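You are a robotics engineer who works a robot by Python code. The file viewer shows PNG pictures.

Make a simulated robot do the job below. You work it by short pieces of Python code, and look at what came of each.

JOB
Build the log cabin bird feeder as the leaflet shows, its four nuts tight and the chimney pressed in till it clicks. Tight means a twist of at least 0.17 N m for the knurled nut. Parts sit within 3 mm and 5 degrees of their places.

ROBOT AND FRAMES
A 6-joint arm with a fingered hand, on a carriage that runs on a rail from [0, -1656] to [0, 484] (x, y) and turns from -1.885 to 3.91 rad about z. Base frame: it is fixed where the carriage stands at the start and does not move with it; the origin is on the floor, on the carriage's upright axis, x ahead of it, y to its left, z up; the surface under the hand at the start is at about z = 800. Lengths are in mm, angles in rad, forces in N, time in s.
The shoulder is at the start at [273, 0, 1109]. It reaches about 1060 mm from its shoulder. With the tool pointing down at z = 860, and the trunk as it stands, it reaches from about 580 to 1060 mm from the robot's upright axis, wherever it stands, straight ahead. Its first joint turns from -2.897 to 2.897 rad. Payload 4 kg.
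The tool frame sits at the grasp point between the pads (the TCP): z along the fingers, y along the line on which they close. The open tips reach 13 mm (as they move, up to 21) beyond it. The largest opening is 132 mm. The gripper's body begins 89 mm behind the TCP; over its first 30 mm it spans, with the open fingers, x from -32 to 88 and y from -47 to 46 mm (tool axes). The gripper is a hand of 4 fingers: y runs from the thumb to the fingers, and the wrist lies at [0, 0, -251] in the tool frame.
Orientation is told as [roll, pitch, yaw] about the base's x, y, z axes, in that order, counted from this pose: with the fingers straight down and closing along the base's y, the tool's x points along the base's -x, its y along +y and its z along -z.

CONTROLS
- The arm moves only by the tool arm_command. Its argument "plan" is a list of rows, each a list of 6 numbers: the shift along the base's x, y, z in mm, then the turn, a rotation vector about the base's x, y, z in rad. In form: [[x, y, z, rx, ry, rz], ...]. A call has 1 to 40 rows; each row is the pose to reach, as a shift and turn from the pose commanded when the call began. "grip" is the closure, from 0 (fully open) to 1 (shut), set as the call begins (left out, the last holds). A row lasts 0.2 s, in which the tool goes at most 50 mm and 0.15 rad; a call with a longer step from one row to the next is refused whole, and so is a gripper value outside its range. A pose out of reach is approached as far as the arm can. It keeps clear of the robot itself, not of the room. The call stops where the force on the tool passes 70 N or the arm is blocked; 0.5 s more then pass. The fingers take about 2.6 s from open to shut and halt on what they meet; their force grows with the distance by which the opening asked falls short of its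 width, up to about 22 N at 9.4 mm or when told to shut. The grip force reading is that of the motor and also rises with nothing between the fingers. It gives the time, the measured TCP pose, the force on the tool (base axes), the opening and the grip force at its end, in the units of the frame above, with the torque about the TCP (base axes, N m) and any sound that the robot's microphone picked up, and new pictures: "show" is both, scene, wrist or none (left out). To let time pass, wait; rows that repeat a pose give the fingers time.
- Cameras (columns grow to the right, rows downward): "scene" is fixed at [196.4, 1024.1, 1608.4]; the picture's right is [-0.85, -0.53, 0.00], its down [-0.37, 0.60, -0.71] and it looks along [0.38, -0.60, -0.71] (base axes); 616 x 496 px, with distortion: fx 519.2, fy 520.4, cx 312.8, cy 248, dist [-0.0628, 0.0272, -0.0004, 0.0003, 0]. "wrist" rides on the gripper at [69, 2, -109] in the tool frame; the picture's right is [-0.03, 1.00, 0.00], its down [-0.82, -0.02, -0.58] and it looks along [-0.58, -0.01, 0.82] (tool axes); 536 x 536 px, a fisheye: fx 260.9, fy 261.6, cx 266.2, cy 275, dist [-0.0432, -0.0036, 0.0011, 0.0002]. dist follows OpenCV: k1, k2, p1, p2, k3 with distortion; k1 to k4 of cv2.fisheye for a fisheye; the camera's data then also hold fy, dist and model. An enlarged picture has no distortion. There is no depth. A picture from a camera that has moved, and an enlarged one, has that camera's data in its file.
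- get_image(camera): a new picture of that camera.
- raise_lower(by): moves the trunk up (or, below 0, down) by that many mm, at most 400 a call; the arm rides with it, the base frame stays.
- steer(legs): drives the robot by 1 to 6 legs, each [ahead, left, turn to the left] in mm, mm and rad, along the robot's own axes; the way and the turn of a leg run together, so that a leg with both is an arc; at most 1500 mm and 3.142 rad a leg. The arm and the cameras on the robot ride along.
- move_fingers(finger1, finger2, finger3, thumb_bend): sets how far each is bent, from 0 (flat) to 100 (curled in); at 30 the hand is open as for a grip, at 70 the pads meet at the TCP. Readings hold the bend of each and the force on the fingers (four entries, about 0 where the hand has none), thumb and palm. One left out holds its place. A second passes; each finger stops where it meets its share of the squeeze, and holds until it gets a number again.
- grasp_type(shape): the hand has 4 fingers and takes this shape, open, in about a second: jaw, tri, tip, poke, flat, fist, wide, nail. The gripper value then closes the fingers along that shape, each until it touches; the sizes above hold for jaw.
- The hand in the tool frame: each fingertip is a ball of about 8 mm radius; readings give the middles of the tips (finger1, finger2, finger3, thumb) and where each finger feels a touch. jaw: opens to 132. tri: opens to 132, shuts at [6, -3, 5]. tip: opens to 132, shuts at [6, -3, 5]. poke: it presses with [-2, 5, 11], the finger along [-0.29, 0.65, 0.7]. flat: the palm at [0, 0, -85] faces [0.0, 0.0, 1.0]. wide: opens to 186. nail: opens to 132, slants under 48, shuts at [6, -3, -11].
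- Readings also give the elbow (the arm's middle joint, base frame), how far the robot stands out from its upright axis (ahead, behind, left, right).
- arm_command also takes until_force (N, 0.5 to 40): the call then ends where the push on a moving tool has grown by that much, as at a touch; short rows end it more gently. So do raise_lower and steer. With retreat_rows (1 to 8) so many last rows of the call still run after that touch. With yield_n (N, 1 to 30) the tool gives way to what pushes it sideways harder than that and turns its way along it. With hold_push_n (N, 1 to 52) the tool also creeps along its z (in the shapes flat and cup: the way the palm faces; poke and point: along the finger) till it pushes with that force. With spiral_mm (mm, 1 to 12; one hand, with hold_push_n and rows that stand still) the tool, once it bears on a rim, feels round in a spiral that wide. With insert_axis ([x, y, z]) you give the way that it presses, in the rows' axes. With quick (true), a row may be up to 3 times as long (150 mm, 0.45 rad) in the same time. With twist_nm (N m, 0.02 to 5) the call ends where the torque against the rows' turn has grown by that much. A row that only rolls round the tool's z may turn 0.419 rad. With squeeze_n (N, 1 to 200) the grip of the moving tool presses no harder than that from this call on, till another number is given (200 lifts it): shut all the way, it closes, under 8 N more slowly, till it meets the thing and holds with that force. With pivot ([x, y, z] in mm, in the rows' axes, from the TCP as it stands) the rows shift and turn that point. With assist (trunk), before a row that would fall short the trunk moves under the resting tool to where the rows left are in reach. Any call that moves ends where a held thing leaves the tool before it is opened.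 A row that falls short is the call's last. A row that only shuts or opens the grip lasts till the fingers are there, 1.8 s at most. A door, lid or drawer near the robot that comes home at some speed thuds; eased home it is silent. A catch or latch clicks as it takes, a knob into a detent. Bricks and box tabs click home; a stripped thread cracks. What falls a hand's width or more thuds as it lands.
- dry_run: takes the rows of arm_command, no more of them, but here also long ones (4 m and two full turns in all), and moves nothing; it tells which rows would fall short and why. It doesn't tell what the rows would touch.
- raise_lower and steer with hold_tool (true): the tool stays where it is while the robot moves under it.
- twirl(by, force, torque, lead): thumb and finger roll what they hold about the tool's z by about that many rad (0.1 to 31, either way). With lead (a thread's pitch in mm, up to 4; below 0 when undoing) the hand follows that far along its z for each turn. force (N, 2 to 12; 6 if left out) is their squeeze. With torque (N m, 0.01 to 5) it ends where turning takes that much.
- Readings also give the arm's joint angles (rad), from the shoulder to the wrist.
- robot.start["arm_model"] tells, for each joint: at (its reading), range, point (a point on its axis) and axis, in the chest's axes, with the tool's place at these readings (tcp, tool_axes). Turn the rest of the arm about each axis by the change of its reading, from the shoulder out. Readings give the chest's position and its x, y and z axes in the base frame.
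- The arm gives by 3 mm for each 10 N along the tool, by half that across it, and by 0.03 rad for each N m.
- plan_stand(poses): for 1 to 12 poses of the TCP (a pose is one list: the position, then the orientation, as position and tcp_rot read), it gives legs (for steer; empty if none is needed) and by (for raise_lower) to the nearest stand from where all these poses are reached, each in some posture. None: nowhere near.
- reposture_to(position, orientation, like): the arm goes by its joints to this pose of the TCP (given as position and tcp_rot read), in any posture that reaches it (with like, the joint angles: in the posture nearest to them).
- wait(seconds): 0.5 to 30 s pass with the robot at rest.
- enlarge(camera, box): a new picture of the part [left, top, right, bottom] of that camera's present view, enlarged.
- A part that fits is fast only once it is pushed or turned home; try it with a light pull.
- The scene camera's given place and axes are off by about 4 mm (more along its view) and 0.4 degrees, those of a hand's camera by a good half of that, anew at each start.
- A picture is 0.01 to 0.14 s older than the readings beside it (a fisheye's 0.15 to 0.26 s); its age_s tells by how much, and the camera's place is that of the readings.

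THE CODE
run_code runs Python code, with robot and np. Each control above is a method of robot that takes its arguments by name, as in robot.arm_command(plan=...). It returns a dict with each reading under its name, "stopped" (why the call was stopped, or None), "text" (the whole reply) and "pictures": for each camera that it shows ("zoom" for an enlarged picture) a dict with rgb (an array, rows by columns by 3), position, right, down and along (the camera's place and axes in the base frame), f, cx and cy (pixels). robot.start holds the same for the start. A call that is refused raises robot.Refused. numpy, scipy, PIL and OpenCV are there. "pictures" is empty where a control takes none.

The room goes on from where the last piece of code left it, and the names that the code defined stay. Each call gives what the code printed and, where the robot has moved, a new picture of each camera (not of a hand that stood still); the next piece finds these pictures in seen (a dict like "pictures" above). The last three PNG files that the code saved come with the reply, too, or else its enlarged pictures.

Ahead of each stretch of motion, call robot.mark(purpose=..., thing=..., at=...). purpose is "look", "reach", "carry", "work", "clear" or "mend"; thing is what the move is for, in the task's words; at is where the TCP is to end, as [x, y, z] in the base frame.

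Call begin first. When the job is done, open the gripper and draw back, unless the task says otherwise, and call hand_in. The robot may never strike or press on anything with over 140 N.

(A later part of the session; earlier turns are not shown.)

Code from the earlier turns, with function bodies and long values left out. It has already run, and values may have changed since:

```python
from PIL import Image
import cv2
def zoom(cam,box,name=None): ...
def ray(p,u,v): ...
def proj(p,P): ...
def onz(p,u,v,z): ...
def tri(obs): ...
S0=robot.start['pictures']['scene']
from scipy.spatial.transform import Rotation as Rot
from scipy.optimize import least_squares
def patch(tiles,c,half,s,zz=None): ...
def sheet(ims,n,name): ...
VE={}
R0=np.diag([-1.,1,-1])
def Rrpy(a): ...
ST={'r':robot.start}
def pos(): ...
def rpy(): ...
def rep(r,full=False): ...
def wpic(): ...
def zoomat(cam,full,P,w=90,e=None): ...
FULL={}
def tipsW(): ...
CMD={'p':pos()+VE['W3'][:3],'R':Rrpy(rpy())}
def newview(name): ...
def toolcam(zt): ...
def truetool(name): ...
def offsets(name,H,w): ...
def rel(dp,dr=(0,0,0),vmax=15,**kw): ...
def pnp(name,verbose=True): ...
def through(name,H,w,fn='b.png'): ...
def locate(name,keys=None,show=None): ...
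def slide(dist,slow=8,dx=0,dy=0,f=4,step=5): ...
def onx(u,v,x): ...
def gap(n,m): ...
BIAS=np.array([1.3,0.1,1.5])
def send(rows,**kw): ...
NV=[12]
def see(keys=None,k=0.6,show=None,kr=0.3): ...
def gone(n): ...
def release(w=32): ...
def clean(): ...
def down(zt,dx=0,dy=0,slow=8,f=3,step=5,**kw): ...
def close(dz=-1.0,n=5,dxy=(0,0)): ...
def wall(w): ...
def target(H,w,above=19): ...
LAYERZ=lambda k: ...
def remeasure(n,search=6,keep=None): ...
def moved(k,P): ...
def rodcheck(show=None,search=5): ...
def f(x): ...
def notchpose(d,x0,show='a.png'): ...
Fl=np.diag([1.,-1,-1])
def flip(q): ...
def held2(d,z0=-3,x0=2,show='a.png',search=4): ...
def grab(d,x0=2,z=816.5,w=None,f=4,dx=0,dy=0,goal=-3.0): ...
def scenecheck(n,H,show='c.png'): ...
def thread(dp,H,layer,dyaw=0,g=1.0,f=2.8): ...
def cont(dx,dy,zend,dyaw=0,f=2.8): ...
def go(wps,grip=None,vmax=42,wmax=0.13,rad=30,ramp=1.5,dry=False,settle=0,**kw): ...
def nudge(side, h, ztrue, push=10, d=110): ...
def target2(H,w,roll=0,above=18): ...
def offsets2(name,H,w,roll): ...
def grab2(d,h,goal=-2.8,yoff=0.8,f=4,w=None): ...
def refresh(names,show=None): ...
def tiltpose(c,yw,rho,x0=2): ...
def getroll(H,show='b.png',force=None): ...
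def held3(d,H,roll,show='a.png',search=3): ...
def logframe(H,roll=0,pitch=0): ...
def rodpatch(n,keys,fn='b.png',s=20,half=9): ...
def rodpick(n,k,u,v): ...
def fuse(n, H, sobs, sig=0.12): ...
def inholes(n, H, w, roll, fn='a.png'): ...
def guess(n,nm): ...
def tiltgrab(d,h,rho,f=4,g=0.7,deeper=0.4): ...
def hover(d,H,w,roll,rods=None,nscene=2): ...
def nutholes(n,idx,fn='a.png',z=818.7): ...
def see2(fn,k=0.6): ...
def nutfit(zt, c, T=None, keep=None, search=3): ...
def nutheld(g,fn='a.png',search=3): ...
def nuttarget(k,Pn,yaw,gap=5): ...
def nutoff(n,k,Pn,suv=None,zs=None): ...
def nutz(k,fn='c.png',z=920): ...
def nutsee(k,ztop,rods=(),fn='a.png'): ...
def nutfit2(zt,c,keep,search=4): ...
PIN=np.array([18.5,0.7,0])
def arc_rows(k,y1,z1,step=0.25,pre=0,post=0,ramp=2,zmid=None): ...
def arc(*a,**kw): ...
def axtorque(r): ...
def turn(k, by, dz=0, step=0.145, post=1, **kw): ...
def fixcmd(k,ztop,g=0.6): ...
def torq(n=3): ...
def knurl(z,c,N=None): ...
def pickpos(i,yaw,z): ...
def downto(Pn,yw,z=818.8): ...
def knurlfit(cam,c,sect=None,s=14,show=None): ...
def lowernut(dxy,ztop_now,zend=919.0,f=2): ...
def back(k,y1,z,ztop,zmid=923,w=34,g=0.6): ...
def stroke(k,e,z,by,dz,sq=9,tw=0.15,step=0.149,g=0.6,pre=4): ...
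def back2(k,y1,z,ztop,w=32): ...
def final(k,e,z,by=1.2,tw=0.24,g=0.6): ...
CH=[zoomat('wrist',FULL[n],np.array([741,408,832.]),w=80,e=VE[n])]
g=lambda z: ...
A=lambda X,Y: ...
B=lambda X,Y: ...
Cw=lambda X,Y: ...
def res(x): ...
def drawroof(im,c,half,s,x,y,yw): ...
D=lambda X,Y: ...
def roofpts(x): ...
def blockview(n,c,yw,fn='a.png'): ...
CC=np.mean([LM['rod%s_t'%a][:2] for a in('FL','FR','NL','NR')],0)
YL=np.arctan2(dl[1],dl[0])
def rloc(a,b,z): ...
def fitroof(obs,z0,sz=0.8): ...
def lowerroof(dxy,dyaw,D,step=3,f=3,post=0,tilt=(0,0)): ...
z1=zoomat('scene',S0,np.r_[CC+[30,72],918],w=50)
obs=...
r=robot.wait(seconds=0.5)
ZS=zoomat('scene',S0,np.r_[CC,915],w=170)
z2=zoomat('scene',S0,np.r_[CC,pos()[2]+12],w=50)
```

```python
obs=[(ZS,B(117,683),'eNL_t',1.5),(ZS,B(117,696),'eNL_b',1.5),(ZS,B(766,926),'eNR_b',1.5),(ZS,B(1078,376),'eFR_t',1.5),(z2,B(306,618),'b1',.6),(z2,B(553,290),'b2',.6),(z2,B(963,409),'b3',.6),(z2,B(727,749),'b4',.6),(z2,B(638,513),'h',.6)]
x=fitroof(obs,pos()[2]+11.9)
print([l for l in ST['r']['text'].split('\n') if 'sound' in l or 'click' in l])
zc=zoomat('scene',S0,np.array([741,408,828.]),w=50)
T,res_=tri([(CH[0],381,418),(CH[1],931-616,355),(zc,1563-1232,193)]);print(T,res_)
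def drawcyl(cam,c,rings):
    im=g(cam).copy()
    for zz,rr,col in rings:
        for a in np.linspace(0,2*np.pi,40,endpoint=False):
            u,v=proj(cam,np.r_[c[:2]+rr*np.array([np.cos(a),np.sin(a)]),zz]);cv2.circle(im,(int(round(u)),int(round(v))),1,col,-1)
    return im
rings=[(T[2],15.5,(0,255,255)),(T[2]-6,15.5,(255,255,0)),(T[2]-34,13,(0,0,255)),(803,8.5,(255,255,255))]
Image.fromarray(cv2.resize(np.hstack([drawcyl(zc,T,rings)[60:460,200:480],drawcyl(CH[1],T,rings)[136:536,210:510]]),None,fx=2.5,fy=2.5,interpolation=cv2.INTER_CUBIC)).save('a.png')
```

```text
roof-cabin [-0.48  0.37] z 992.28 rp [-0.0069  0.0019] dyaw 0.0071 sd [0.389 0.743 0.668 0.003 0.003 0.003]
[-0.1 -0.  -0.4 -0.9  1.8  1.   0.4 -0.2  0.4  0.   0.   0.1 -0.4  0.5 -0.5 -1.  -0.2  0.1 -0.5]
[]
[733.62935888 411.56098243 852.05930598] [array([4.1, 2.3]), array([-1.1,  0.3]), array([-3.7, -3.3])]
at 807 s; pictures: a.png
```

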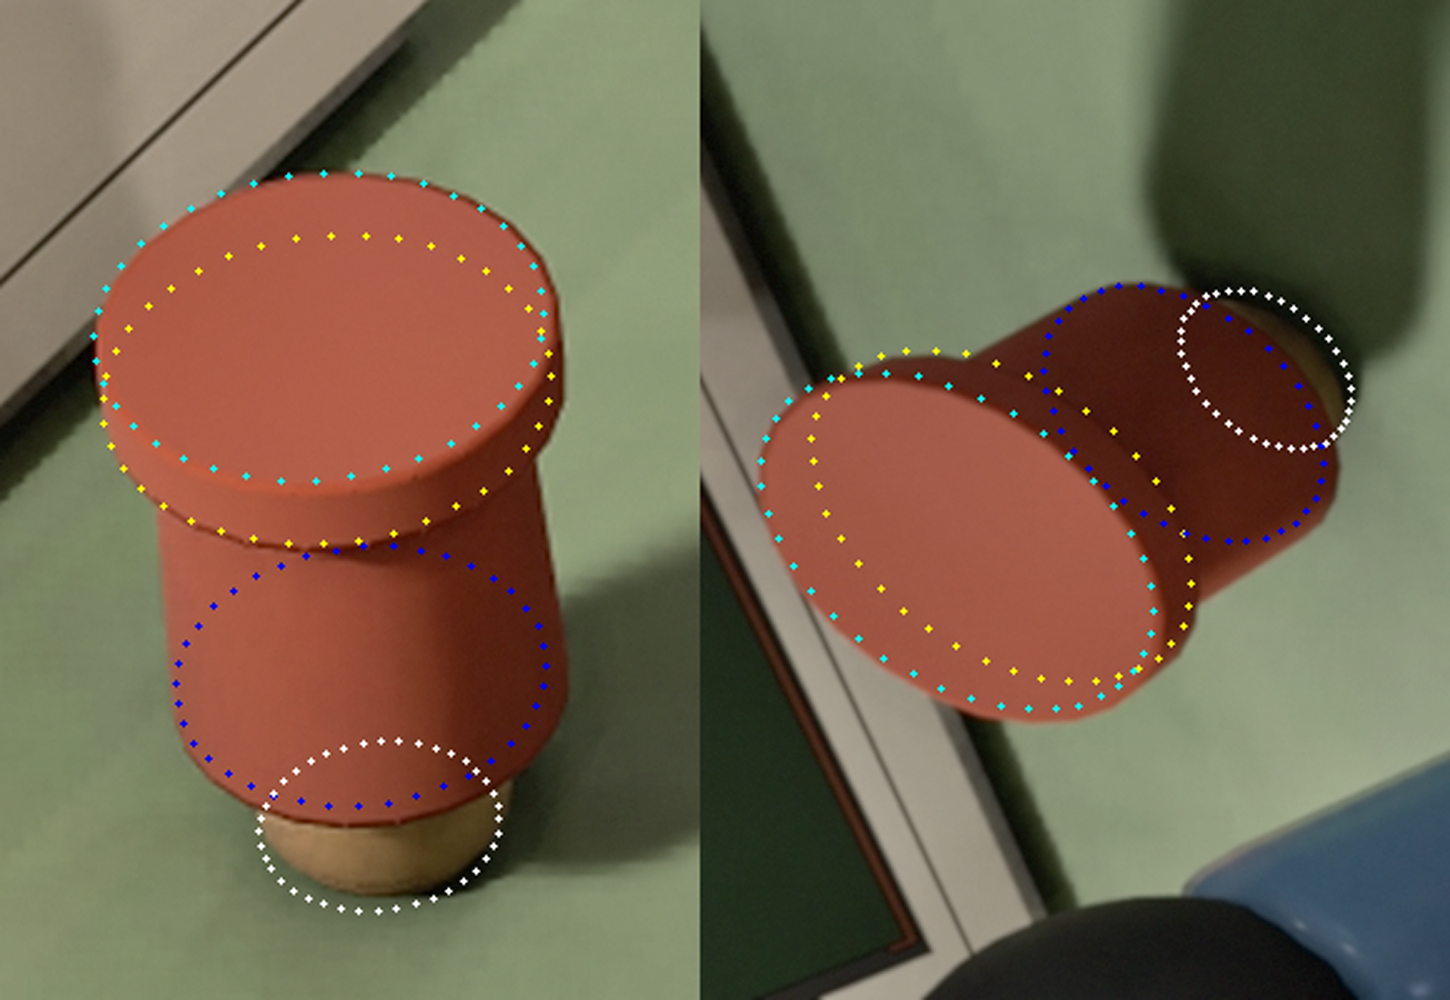

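```python
CHM=np.array([733.1,411.2,852.0]);yw=-1.485
Pk=CHM-Rrpy([0,0,yw])@R0@PIN;Pk[2]=838
CMD['p']=pos()+BIAS;CMD['R']=Rrpy(rpy())
robot.mark(purpose="clear",thing="roof",at=[540,294,1025])
release(50)
robot.mark(purpose="reach",thing="chimney",at=Pk.tolist())
go([(CMD['p']+[0,0,50],None),(np.r_[Pk[:2]+[-10,-5],1005],yw),(Pk+[0,0,70],yw),(Pk+[0,0,38],yw)],rad=[22,60,15],settle=3)
n='W%d'%NV[0];NV[0]+=1;newview(n);VE[n]=np.zeros(6);fuse(n,None,[])
zt=zoomat('wrist',FULL[n],CHM,w=110,e=VE[n]);im=patch([zt],CHM,22,14);im=(255*(im/255.)**0.7).astype(np.uint8);cv2.circle(im,(308,308),224,(0,255,255),1);Image.fromarray(im).save('a.png')
ZS=zoomat('scene',S0,np.r_[CC,915],w=170);Image.fromarray(cv2.resize(g(ZS),None,fx=2,fy=2,interpolation=cv2.INTER_CUBIC)).save('b.png')
z2=zoomat('scene',S0,np.r_[CC,992.3],w=50);Image.fromarray(cv2.resize(g(z2),None,fx=2,fy=2,interpolation=cv2.INTER_CUBIC)).save('c.png')
```

```text
t 808.1 p [539.3, 293.8, 980.8] rot [0.003, 0.004, -1.481] F [-0.1, -0.5, 0.6] M [-0.01, 0.0, -0.01] w 49.3 gf 0.1   []
t 811.0 p [733.2, 393.4, 873.7] rot [0.008, -0.003, -1.489] F [0.2, 0.3, -0.1] M [0.0, 0.0, 0.02] w 49.4 gf 0.1   []
fuse 0 [ 1.0064 -0.041   0.4893  0.0001  0.0003 -0.0001  0.    ] sd [0.89 0.64 0.7 ] max res 1.1
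at 811 s; pictures: scene, wrist, a.png, b.png, c.png
```

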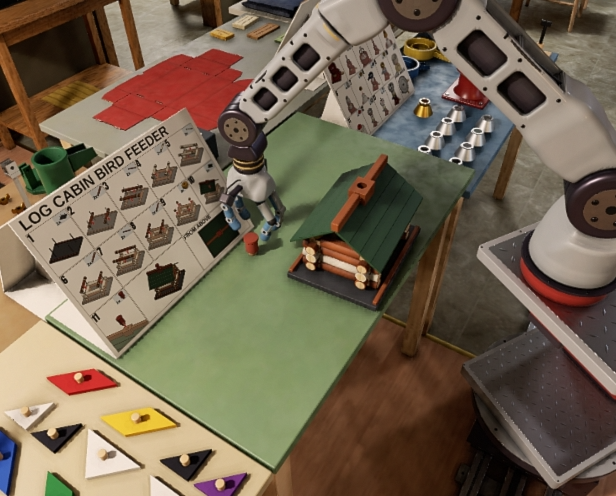

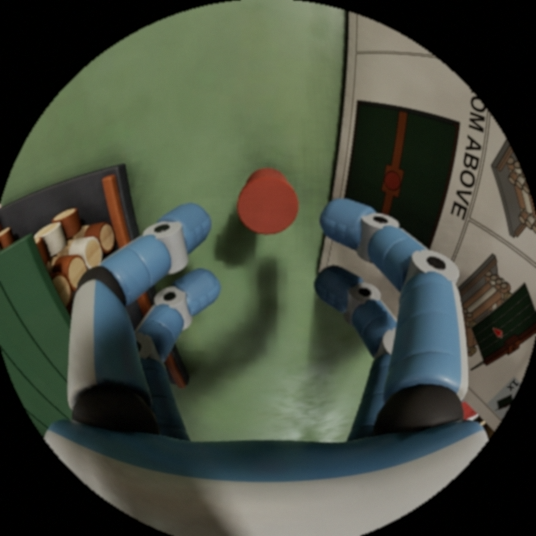

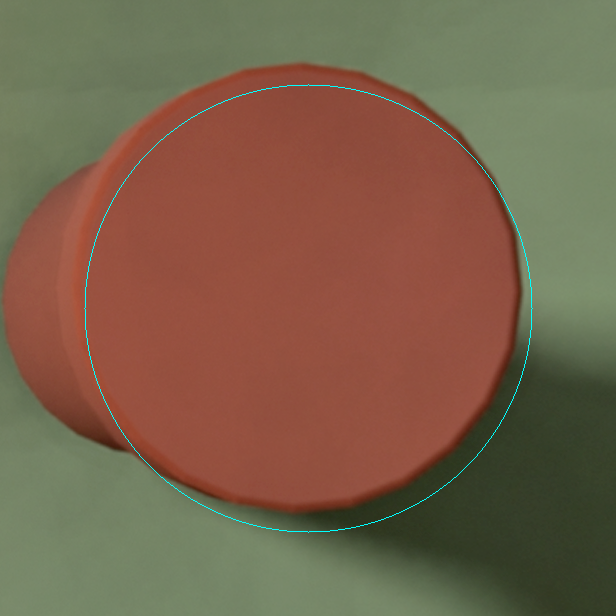

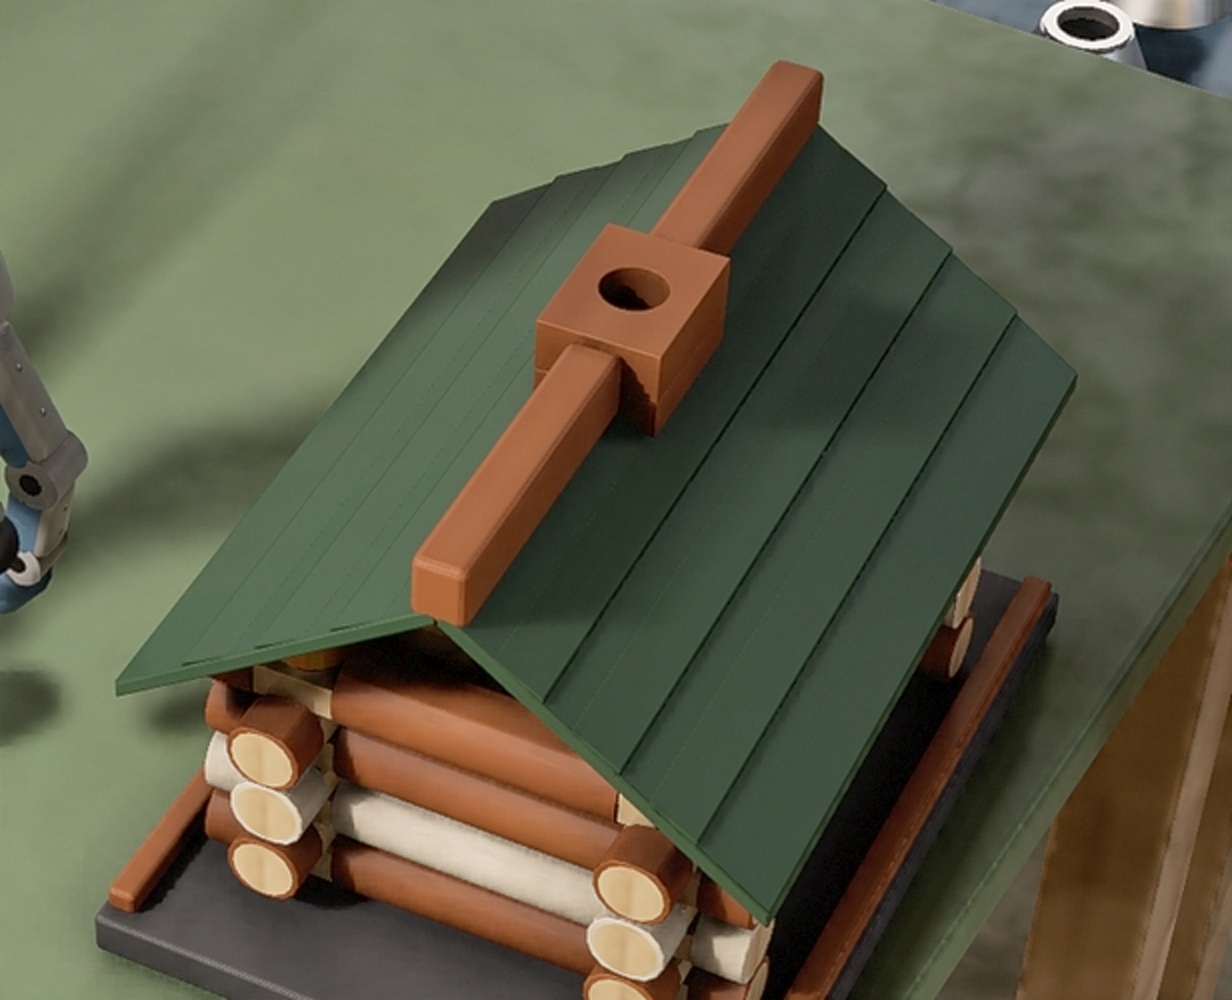

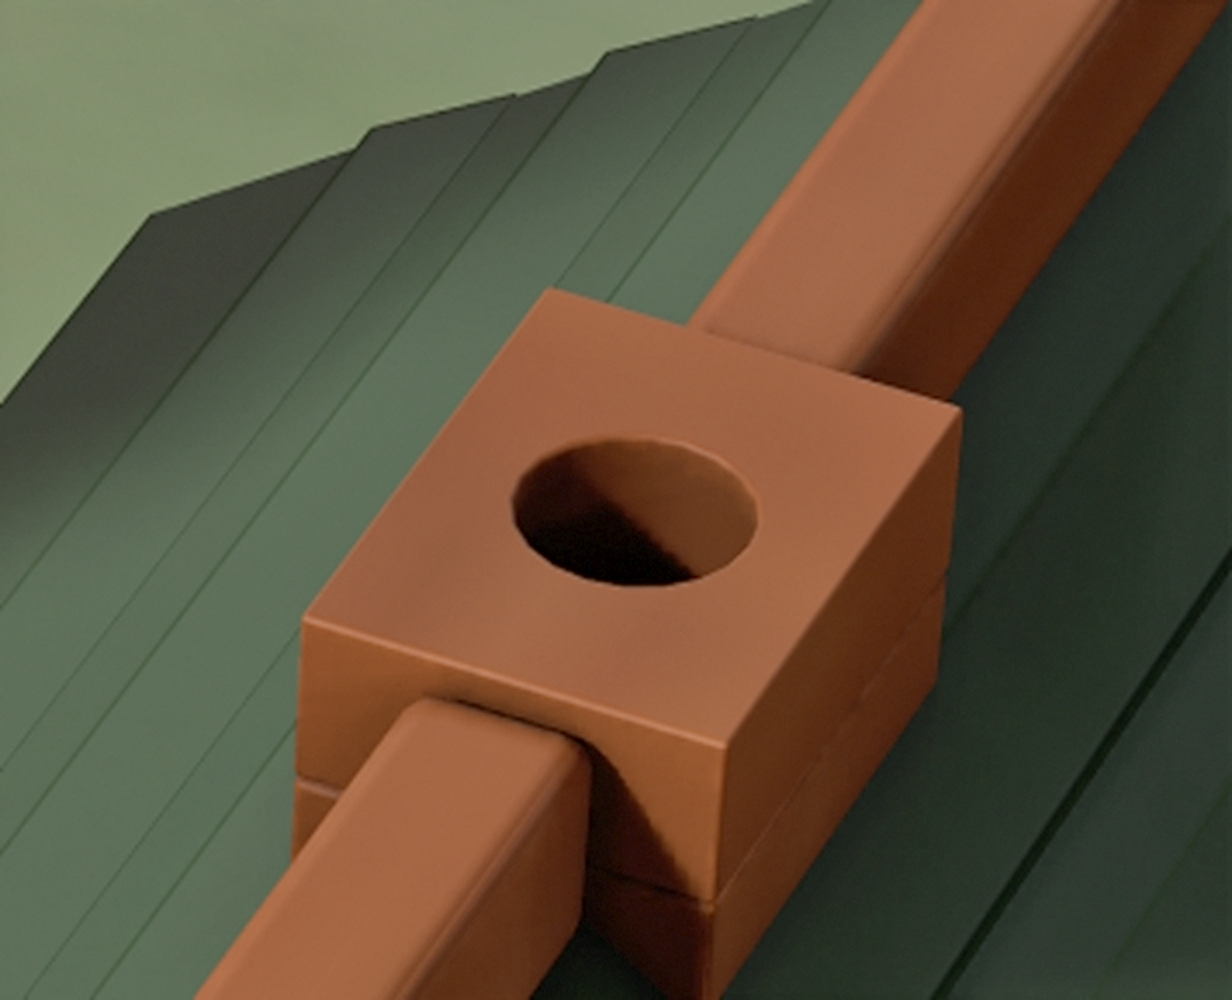

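```python
HOLE=onz(z2,*B(636.5,511.5),992.3);print('hole',HOLE,HOLE[:2]-CC)
p,Rw=truetool(n);Ct=CHM+[1.43,0.72,0];print('chimney top in tool',Rw.T@(Ct-p))
CMD['p']=p.copy();CMD['R']=Rrpy(rpy())
Pk=Ct-Rrpy([0,0,yw])@R0@np.array([18.2,0.5,0]);Pk[2]=838;print(Pk-p)
go([(Pk+[0,0,22],yw),(Pk,yw)],vmax=10,rad=8,settle=3)
def capfit(g0,fn='a.png',R=16):
    full=toolcam(wpic());g0=np.array(g0,float);u,v=proj(full,g0);w=130;zt=toolcam(zoom('wrist',[int(u-w/2),int(v-w/2),int(u-w/2)+w,int(v-w/2)+w]))
    c=Fl@g0;s=12;half=24;im=patch([flip(zt)],c,half,s).astype(np.float32);b=cv2.GaussianBlur(im,(0,0),1.2);red=(b[...,0]-b[...,1])/(b.sum(-1)+20);cc=half*s;pts=[]
    for a in np.linspace(-0.15,np.pi+0.15,120):   # the side away from the camera
        rr=np.arange(R-4,R+4,0.04);uu=(cc+rr*s*np.cos(a)).astype(np.float32);vv=(cc+rr*s*np.sin(a)).astype(np.float32)
        pr=cv2.remap(red,uu[None],vv[None],cv2.INTER_LINEAR)[0];j=np.gradient(pr).argmin();pts.append((uu[j],vv[j]))
    pts=np.array(pts);x=least_squares(lambda x:np.hypot(pts[:,0]-x[0],pts[:,1]-x[1])-x[2],[cc,cc,R*s],loss='cauchy',f_scale=2).x
    o=(255*(im/255.)**0.6).astype(np.uint8);cv2.circle(o,(int(x[0]),int(x[1])),int(x[2]),(0,255,255),1);sheet([o,g(zt)],2,fn)
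    P=Fl@np.array([c[0]+half-x[1]/s,c[1]+half-x[0]/s,c[2]]);print('cap in tool',np.round(P,2),'r',round(x[2]/s,2));return P
Pc=capfit([18.2,0.5,pos()[2]+1.5-852])
```

```text
hole [538.84949647 294.97117287 992.3       ] [-0.31042737  0.21322998]
chimney top in tool [18.30884516  2.33551776 22.67089214]
[  2.09780944   0.20314741 -36.710664  ]
t 812.9 p [734.1, 393.7, 835.5] rot [-0.004, 0.001, -1.48] F [-0.4, 0.7, -0.5] M [0.02, -0.02, 0.0] w 49.4 gf 0.0   []
cap in tool [ 18.77   0.15 -15.  ] r 16.15
at 813 s; pictures: scene, wrist, a.png
```

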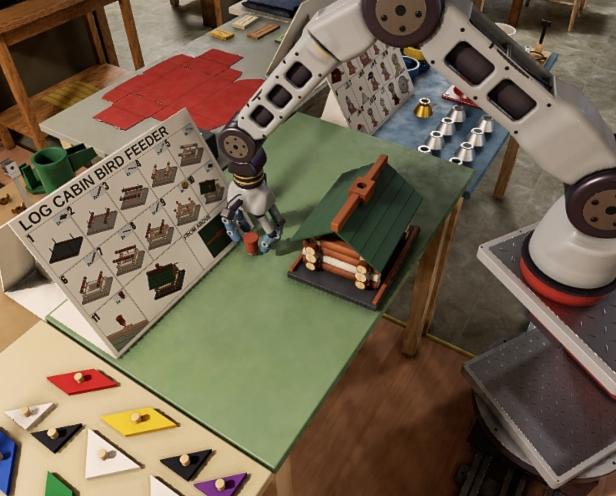

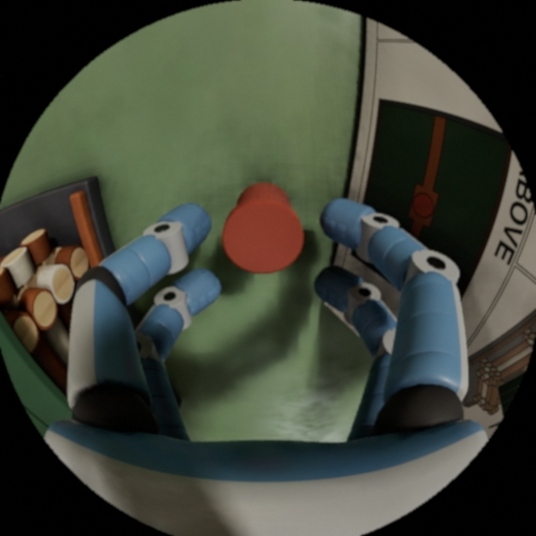

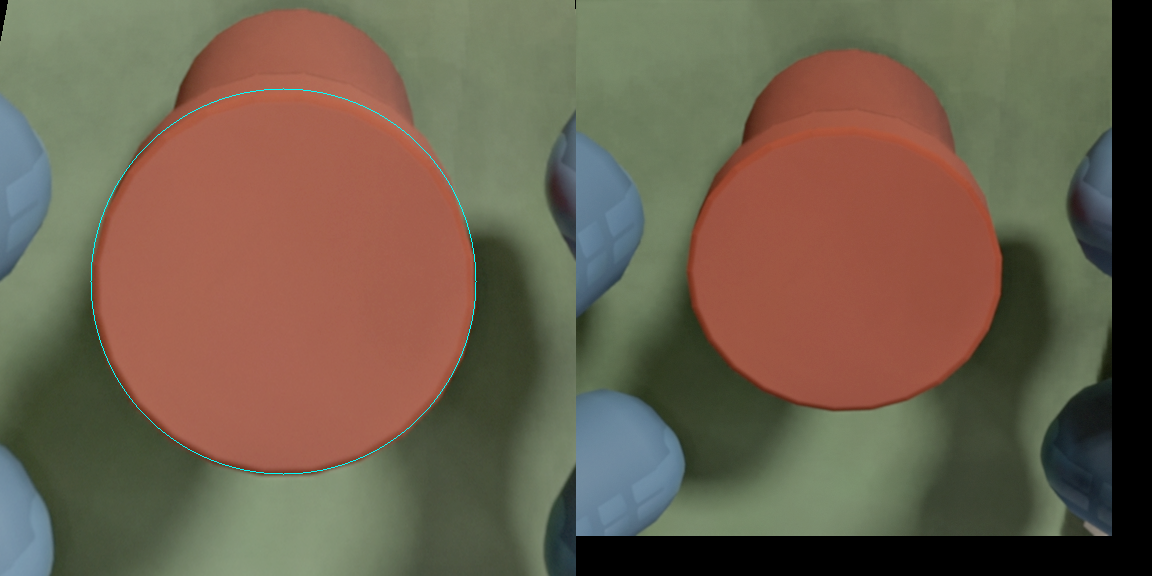

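```python
r=send([[0]*6]*9,grip=1.0,squeeze_n=14);print(r['finger forces'],r['touch'],r.get('mean force'))
Pc=capfit(Pc)
zc=zoomat('scene',S0,np.array([733,411,828.]),w=50);Image.fromarray(drawcyl(zc,CHM,[(852,16,(0,255,255)),(818,14,(0,0,255))])).save('b.png')
```

```text
t 815.9 p [734.1, 393.6, 835.4] rot [-0.004, 0.001, -1.48] F [-0.4, 0.5, 0.8] M [-0.04, 0.0, -0.02] w 13.3 gf 14.3   []
[12.5, 0.0, 0.1, 0.0, 12.3, 0.0] [[18.4, 14.4, 4.6], None, None, [18.1, -11.9, 5.4]] [-0.06, 0.08, 0.03]
cap in tool [ 17.17   2.99 -15.  ] r 15.99
at 816 s; pictures: scene, wrist, a.png, b.png
```

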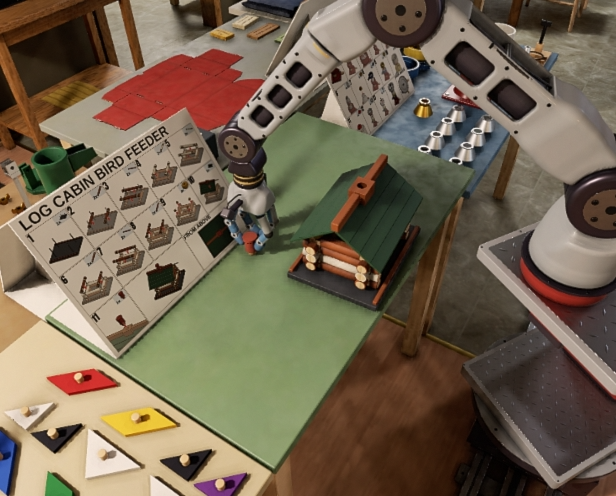

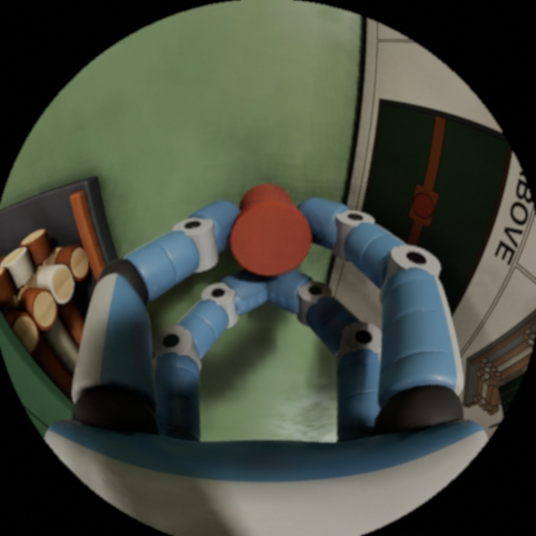

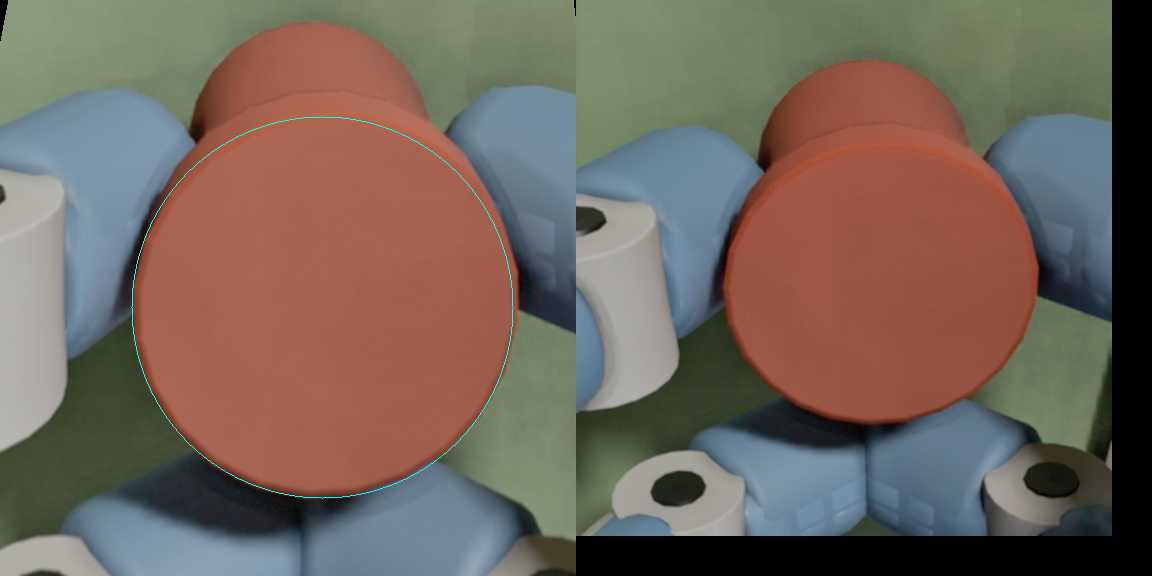

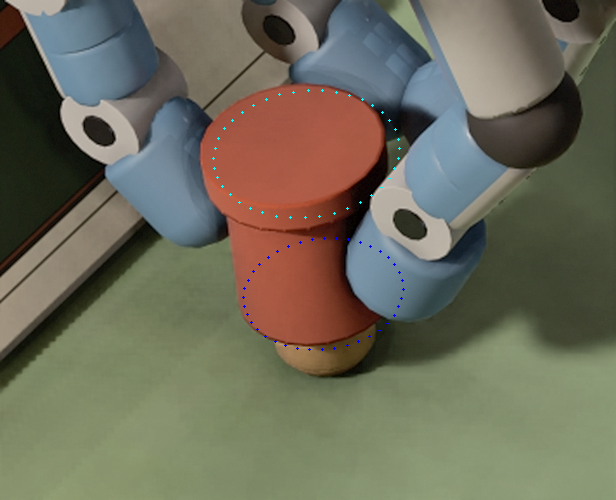

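```python
def edgepts(cam,C,ax,R,angs,ref,feat,span=3.0,sign=-1):
    e1=np.cross(ax,[0,1,0.]);e1/=np.linalg.norm(e1);e2=np.cross(ax,e1)
    u0=ref-ax*(ref@ax);u0/=np.linalg.norm(u0);u1=np.cross(ax,u0);out=[]
    rr=np.arange(R-span,R+span,0.04)
    for a in angs:
        dv=u0*np.cos(a)+u1*np.sin(a);uv=np.array([proj(cam,C+dv*q) for q in (rr[0],rr[-1])]);t=np.linspace(0,1,len(rr));U=(uv[0,0]+(uv[1,0]-uv[0,0])*t).astype(np.float32);V=(uv[0,1]+(uv[1,1]-uv[0,1])*t).astype(np.float32)
        pr=cv2.remap(feat,U[None],V[None],cv2.INTER_LINEAR)[0];gr=np.gradient(gaussian_filter1d(pr,3))*sign;j=gr.argmax()
        if 3<j<len(rr)-4: out.append((U[j],V[j],gr[j]))
    out=np.array(out);return out[out[:,2]>0.35*np.median(out[:,2])][:,:2]
from scipy.ndimage import gaussian_filter1d
def redness(cam):
    b=cv2.GaussianBlur(cam['rgb'].astype(np.float32),(0,0),1.0);return ((b[...,0]-b[...,1])/(b.sum(-1)+20)).astype(np.float32)
def circres(cam,pts,C,ax,R):
    o=np.array(cam['position']);d=np.array([ray(cam,u,v) for u,v in pts]);t=((C-o)@ax)/(d@ax);return np.linalg.norm(o+d*t[:,None]-C,axis=1)-R
def chimheld(C0,ax0,fn='a.png'):
    full=toolcam(wpic());u,v=proj(full,C0+ax0*8);w=130;zt=toolcam(zoom('wrist',[int(u-w/2),int(v-w/2),int(u-w/2)+w,int(v-w/2)+w]));F=redness(zt);C=C0.copy();ax=ax0/np.linalg.norm(ax0)
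    for it,span in enumerate((2.5,1.2)):
        p1=edgepts(zt,C,ax,16,np.linspace(-1.65,1.65,80),np.array([-1,0,0.]),F,span);p2=edgepts(zt,C+34*ax,ax,14,np.linspace(-1.25,1.25,60),np.array([1,0,0.]),F,span)
        def f(x):
            a=np.r_[x[3:],1];a/=np.linalg.norm(a);return np.r_[circres(zt,p1,x[:3],a,16),circres(zt,p2,x[:3]+34*a,a,14),(x[2]-C0[2])/1.0]
        s=least_squares(f,np.r_[C,ax[:2]/ax[2]],loss='cauchy',f_scale=0.15);C=s.x[:3];ax=np.r_[s.x[3:],1];ax/=np.linalg.norm(ax)
    im=g(zt).copy()
    for q in np.vstack([p1,p2]): cv2.circle(im,(int(round(q[0])),int(round(q[1]))),1,(0,255,0),-1)
    u0=np.cross(ax,[0,1,0.]);u0/=np.linalg.norm(u0);u1=np.cross(ax,u0)
    for D_,R in((0,16),(34,14)):
        for a in np.linspace(0,2*np.pi,30,endpoint=False):
            u,v=proj(zt,C+ax*D_+R*(u0*np.cos(a)+u1*np.sin(a)));cv2.circle(im,(int(round(u)),int(round(v))),2,(0,255,255),1)
    Image.fromarray(im).save(fn);print('cap',np.round(C,2),'axis',np.round(ax,4),'peg tip',np.round(C+49*ax,2),'rms',np.round(np.median(np.abs(s.fun)),3));return C,ax,zt
C,ax,_=chimheld(np.array([17.3,3.1,-15.3]),np.array([0.034,-0.058,1]))
```

```text
cap [ 17.23   3.27 -15.3 ] axis [ 0.0258 -0.0453  0.9986] peg tip [18.5   1.05 33.63] rms 0.086
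at 816 s; pictures: a.png
```

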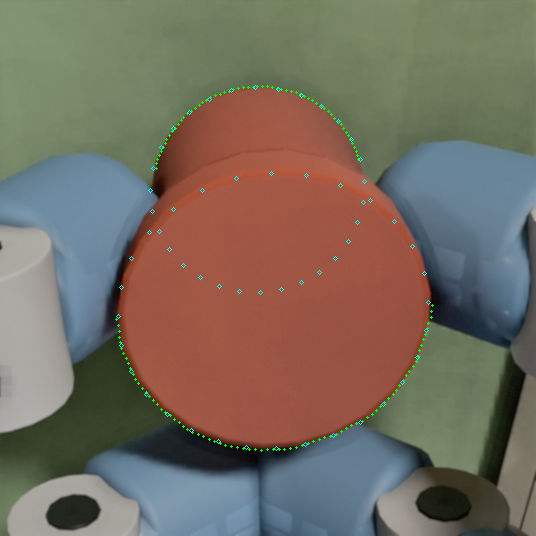

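```python
def uprightR(ax,yw):
    Rz=Rrpy([0,0,yw]);v=Rz@R0@(ax/np.linalg.norm(ax));t=np.array([0,0,-1.]);w=np.cross(v,t);return Rot.from_rotvec(w/np.linalg.norm(w)*np.arcsin(np.linalg.norm(w))).as_matrix()@Rz
ax=np.array([0.029,-0.049,1]);ax/=np.linalg.norm(ax)
Rh=uprightR(ax,yw);tip=C+49*ax;T=HOLE+[0,0,6]-Rh@R0@tip;print(T,Rot.from_matrix(Rh).as_euler('xyz'))
robot.mark(purpose="carry",thing="chimney",at=T.tolist())
r=go([(CMD['p']+[0,0,70],None),([680,360,1058],Rh),(T+[0,0,26],Rh),(T,Rh)],rad=[35,60,12],vmax=38,settle=3);print(r['finger forces'],r['touch'])
C,ax2,ZC=chimheld(C,ax)
z2=zoomat('scene',S0,np.r_[CC,1012],w=66);Image.fromarray(cv2.resize(g(z2),None,fx=2,fy=2,interpolation=cv2.INTER_CUBIC)).save('b.png')
```

```text
[ 537.84309375  277.15252887 1032.36268465] [ 0.04896084 -0.02895715 -1.48570907]
t 819.3 p [536.1, 277.7, 1030.3] rot [0.048, -0.03, -1.478] F [-0.1, 0.0, -1.0] M [-0.03, 0.03, 0.03] w 13.3 gf 14.1   []
[12.4, 0.1, 0.0, 0.0, 12.3, 0.0] [[17.6, 14.6, 5.0], None, None, [18.3, -10.9, 4.7]]
cap [ 16.83   3.25 -15.33] axis [ 0.0457 -0.0297  0.9985] peg tip [19.07  1.79 33.6 ] rms 0.075
at 819 s; pictures: scene, wrist, a.png, b.png
```

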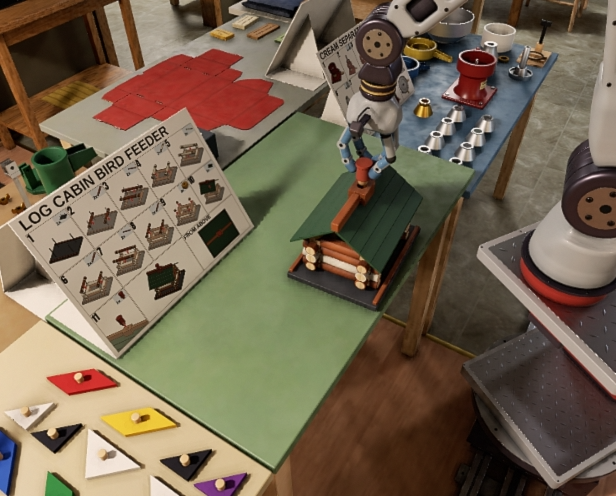

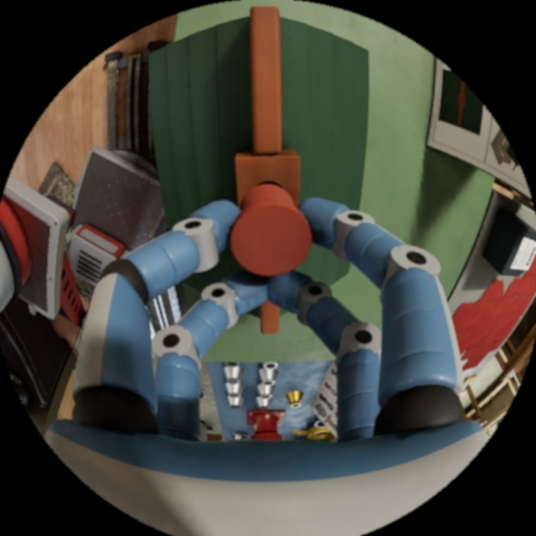

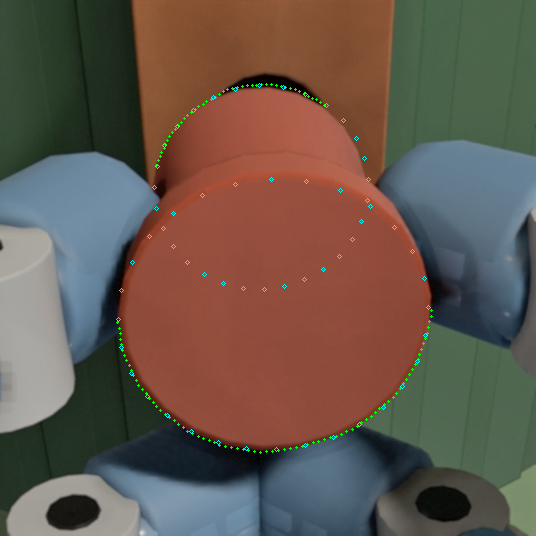

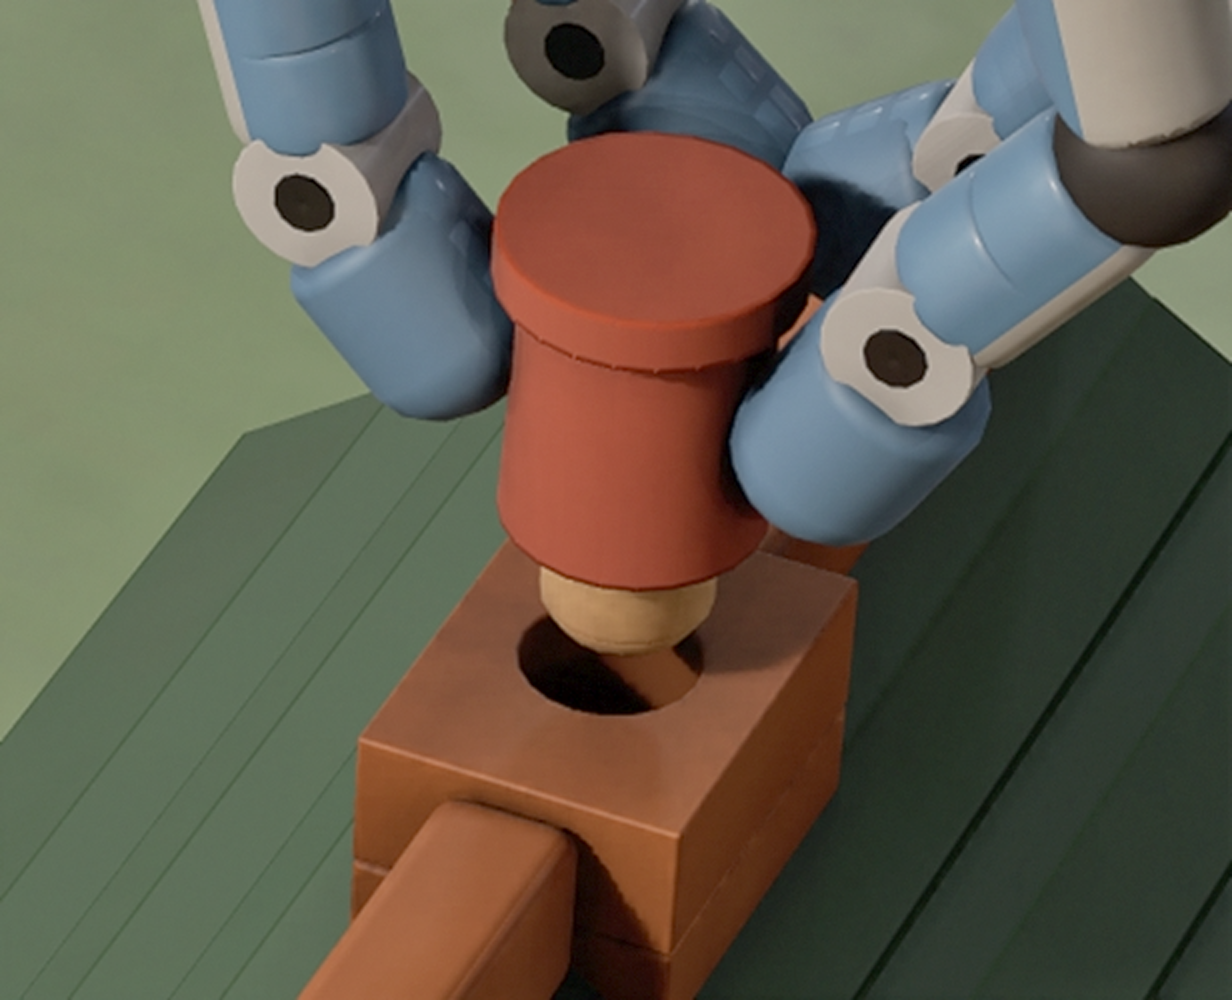

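```python
n='W%d'%NV[0];NV[0]+=1;newview(n);VE[n]=np.zeros(6);fuse(n,None,[])
zb=zoomat('wrist',FULL[n],HOLE+[0,10,0],w=110,e=VE[n]);s=14;im=patch([zb],HOLE,32,s);im=(255*(im/255.)**0.7).astype(np.uint8)
f=lambda a,b:(lambda P:(int(round((HOLE[1]+32-P[1])*s)),int(round((HOLE[0]+32-P[0])*s))))(HOLE+Rrpy([0,0,YL+0.007])@np.array([a,b,0]))
for a,b in((1,1),(1,-1),(-1,-1),(-1,1)): cv2.circle(im,f(23.65*a,17.57*b),3,(0,255,255),1);print(a,b,f(23.65*a,17.57*b))
for a in np.linspace(0,2*np.pi,36,endpoint=False): cv2.circle(im,f(9.5*np.cos(a),9.5*np.sin(a)),1,(0,255,255),-1)
Image.fromarray(im).save('a.png')
p,Rw=truetool(n);Cw_=p+Rw@C;aw=Rw@ax;print('cap',Cw_-HOLE,'axis',aw,'tip',Cw_+49*aw-HOLE)
big=cv2.resize(g(z2),None,fx=2,fy=2,interpolation=cv2.INTER_CUBIC)
for D_,R,col in((0,16,(0,255,255)),(34,14,(0,255,255)),(44,9,(255,255,0)),(49,7,(255,255,255))):
    for a in np.linspace(0,2*np.pi,48,endpoint=False):
        u,v=proj(z2,np.r_[HOLE[:2]+R*np.array([np.cos(a),np.sin(a)]),Cw_[2]-D_]);cv2.circle(big,(int(round(2*u+.5)),int(round(2*v+.5))),2,col,-1)
Image.fromarray(big[80:780,350:950]).save('b.png')
```

```text
fuse 0 [ 0.0081  0.1807  0.1865  0.0005 -0.0002  0.0004  0.    ] sd [0.64 0.65 0.65] max res 0.6
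1 1 (758, 176)
1 -1 (798, 666)
-1 -1 (138, 720)
-1 1 (98, 230)
cap [-0.53931722  0.10998411 54.24472344] axis [-0.00136609 -0.00226886 -0.99999649] tip [-0.6062557  -0.00118993  5.24489528]
at 819 s; pictures: a.png, b.png
```

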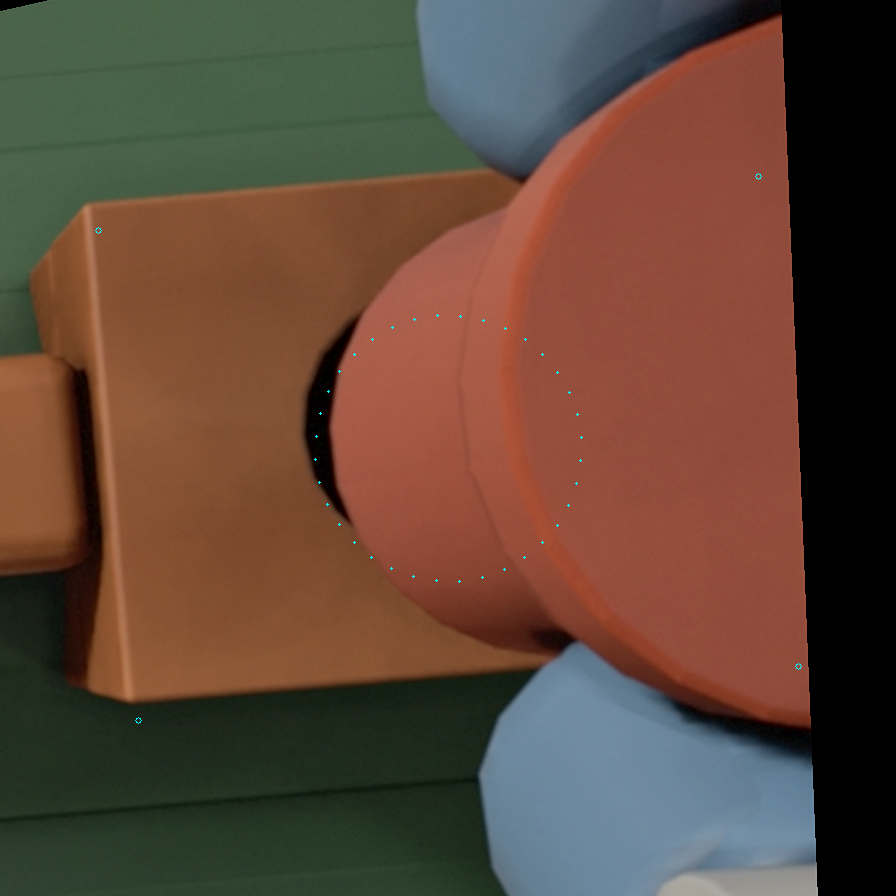

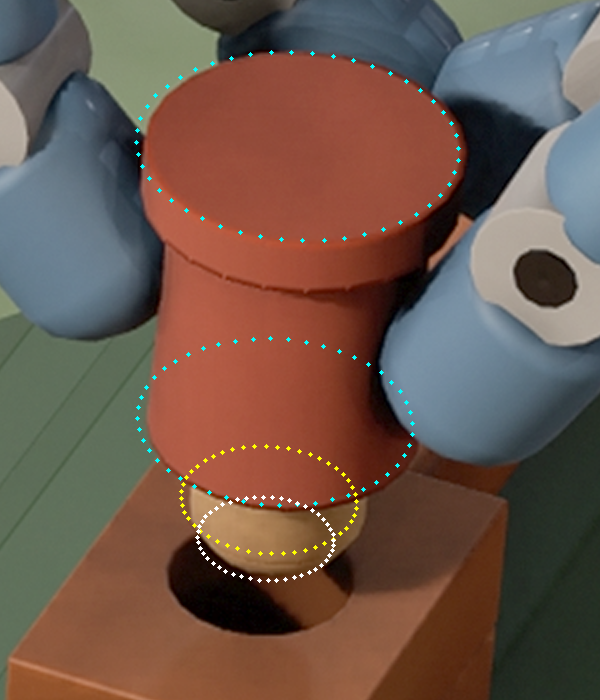

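```python
robot.mark(purpose="work",thing="chimney",at=[539,277,1011])
zc0=pos()[2]
rows=[[0.6,0,-0.5,0,0,0],[1.2,0,-2,0,0,0]]+[[1.2,0,-z,0,0,0] for z in np.arange(4,22.1,2)]
r=send(rows,until_force=4,squeeze_n=200,grip=1.0);print('went down',zc0-pos()[2],r['finger forces'],r['touch']);print(r['text'][-330:])
z2=zoomat('scene',S0,np.r_[CC,1012],w=66);Image.fromarray(cv2.resize(g(z2),None,fx=2,fy=2,interpolation=cv2.INTER_CUBIC)).save('b.png')
```

```text
t 822.1 p [538.8, 276.5, 1010.9] rot [0.048, -0.03, -1.478] F [-0.1, 0.8, 1.5] M [0.08, 0.02, -0.02] w 12.5 gf 21.9   []
went down 19.399999999999977 [19.1, 0.1, 0.1, 0.0, 19.3, 0.0] [[17.4, 13.5, 4.3], None, None, [18.0, -12.4, 4.7]]

elbow: [251.5, 247.8, 1522.5]
joints allow a turn about the tool's z of: [2.793, -2.967]
trunk travel left (down, up): [-426.0, 202.0]
robot x, y, heading: [-5.2, 2.5, 1.015]
stands out: [676.0, 1672.0, 487.0, 1104.0]
chest position: [143.3, 230.7, 1111.5]
chest axes: [[0.5269, 0.85, 0.0], [-0.85, 0.5269, 0.0], [0.0, 0.0, 1.0]]
at 822 s; pictures: scene, wrist, b.png
```

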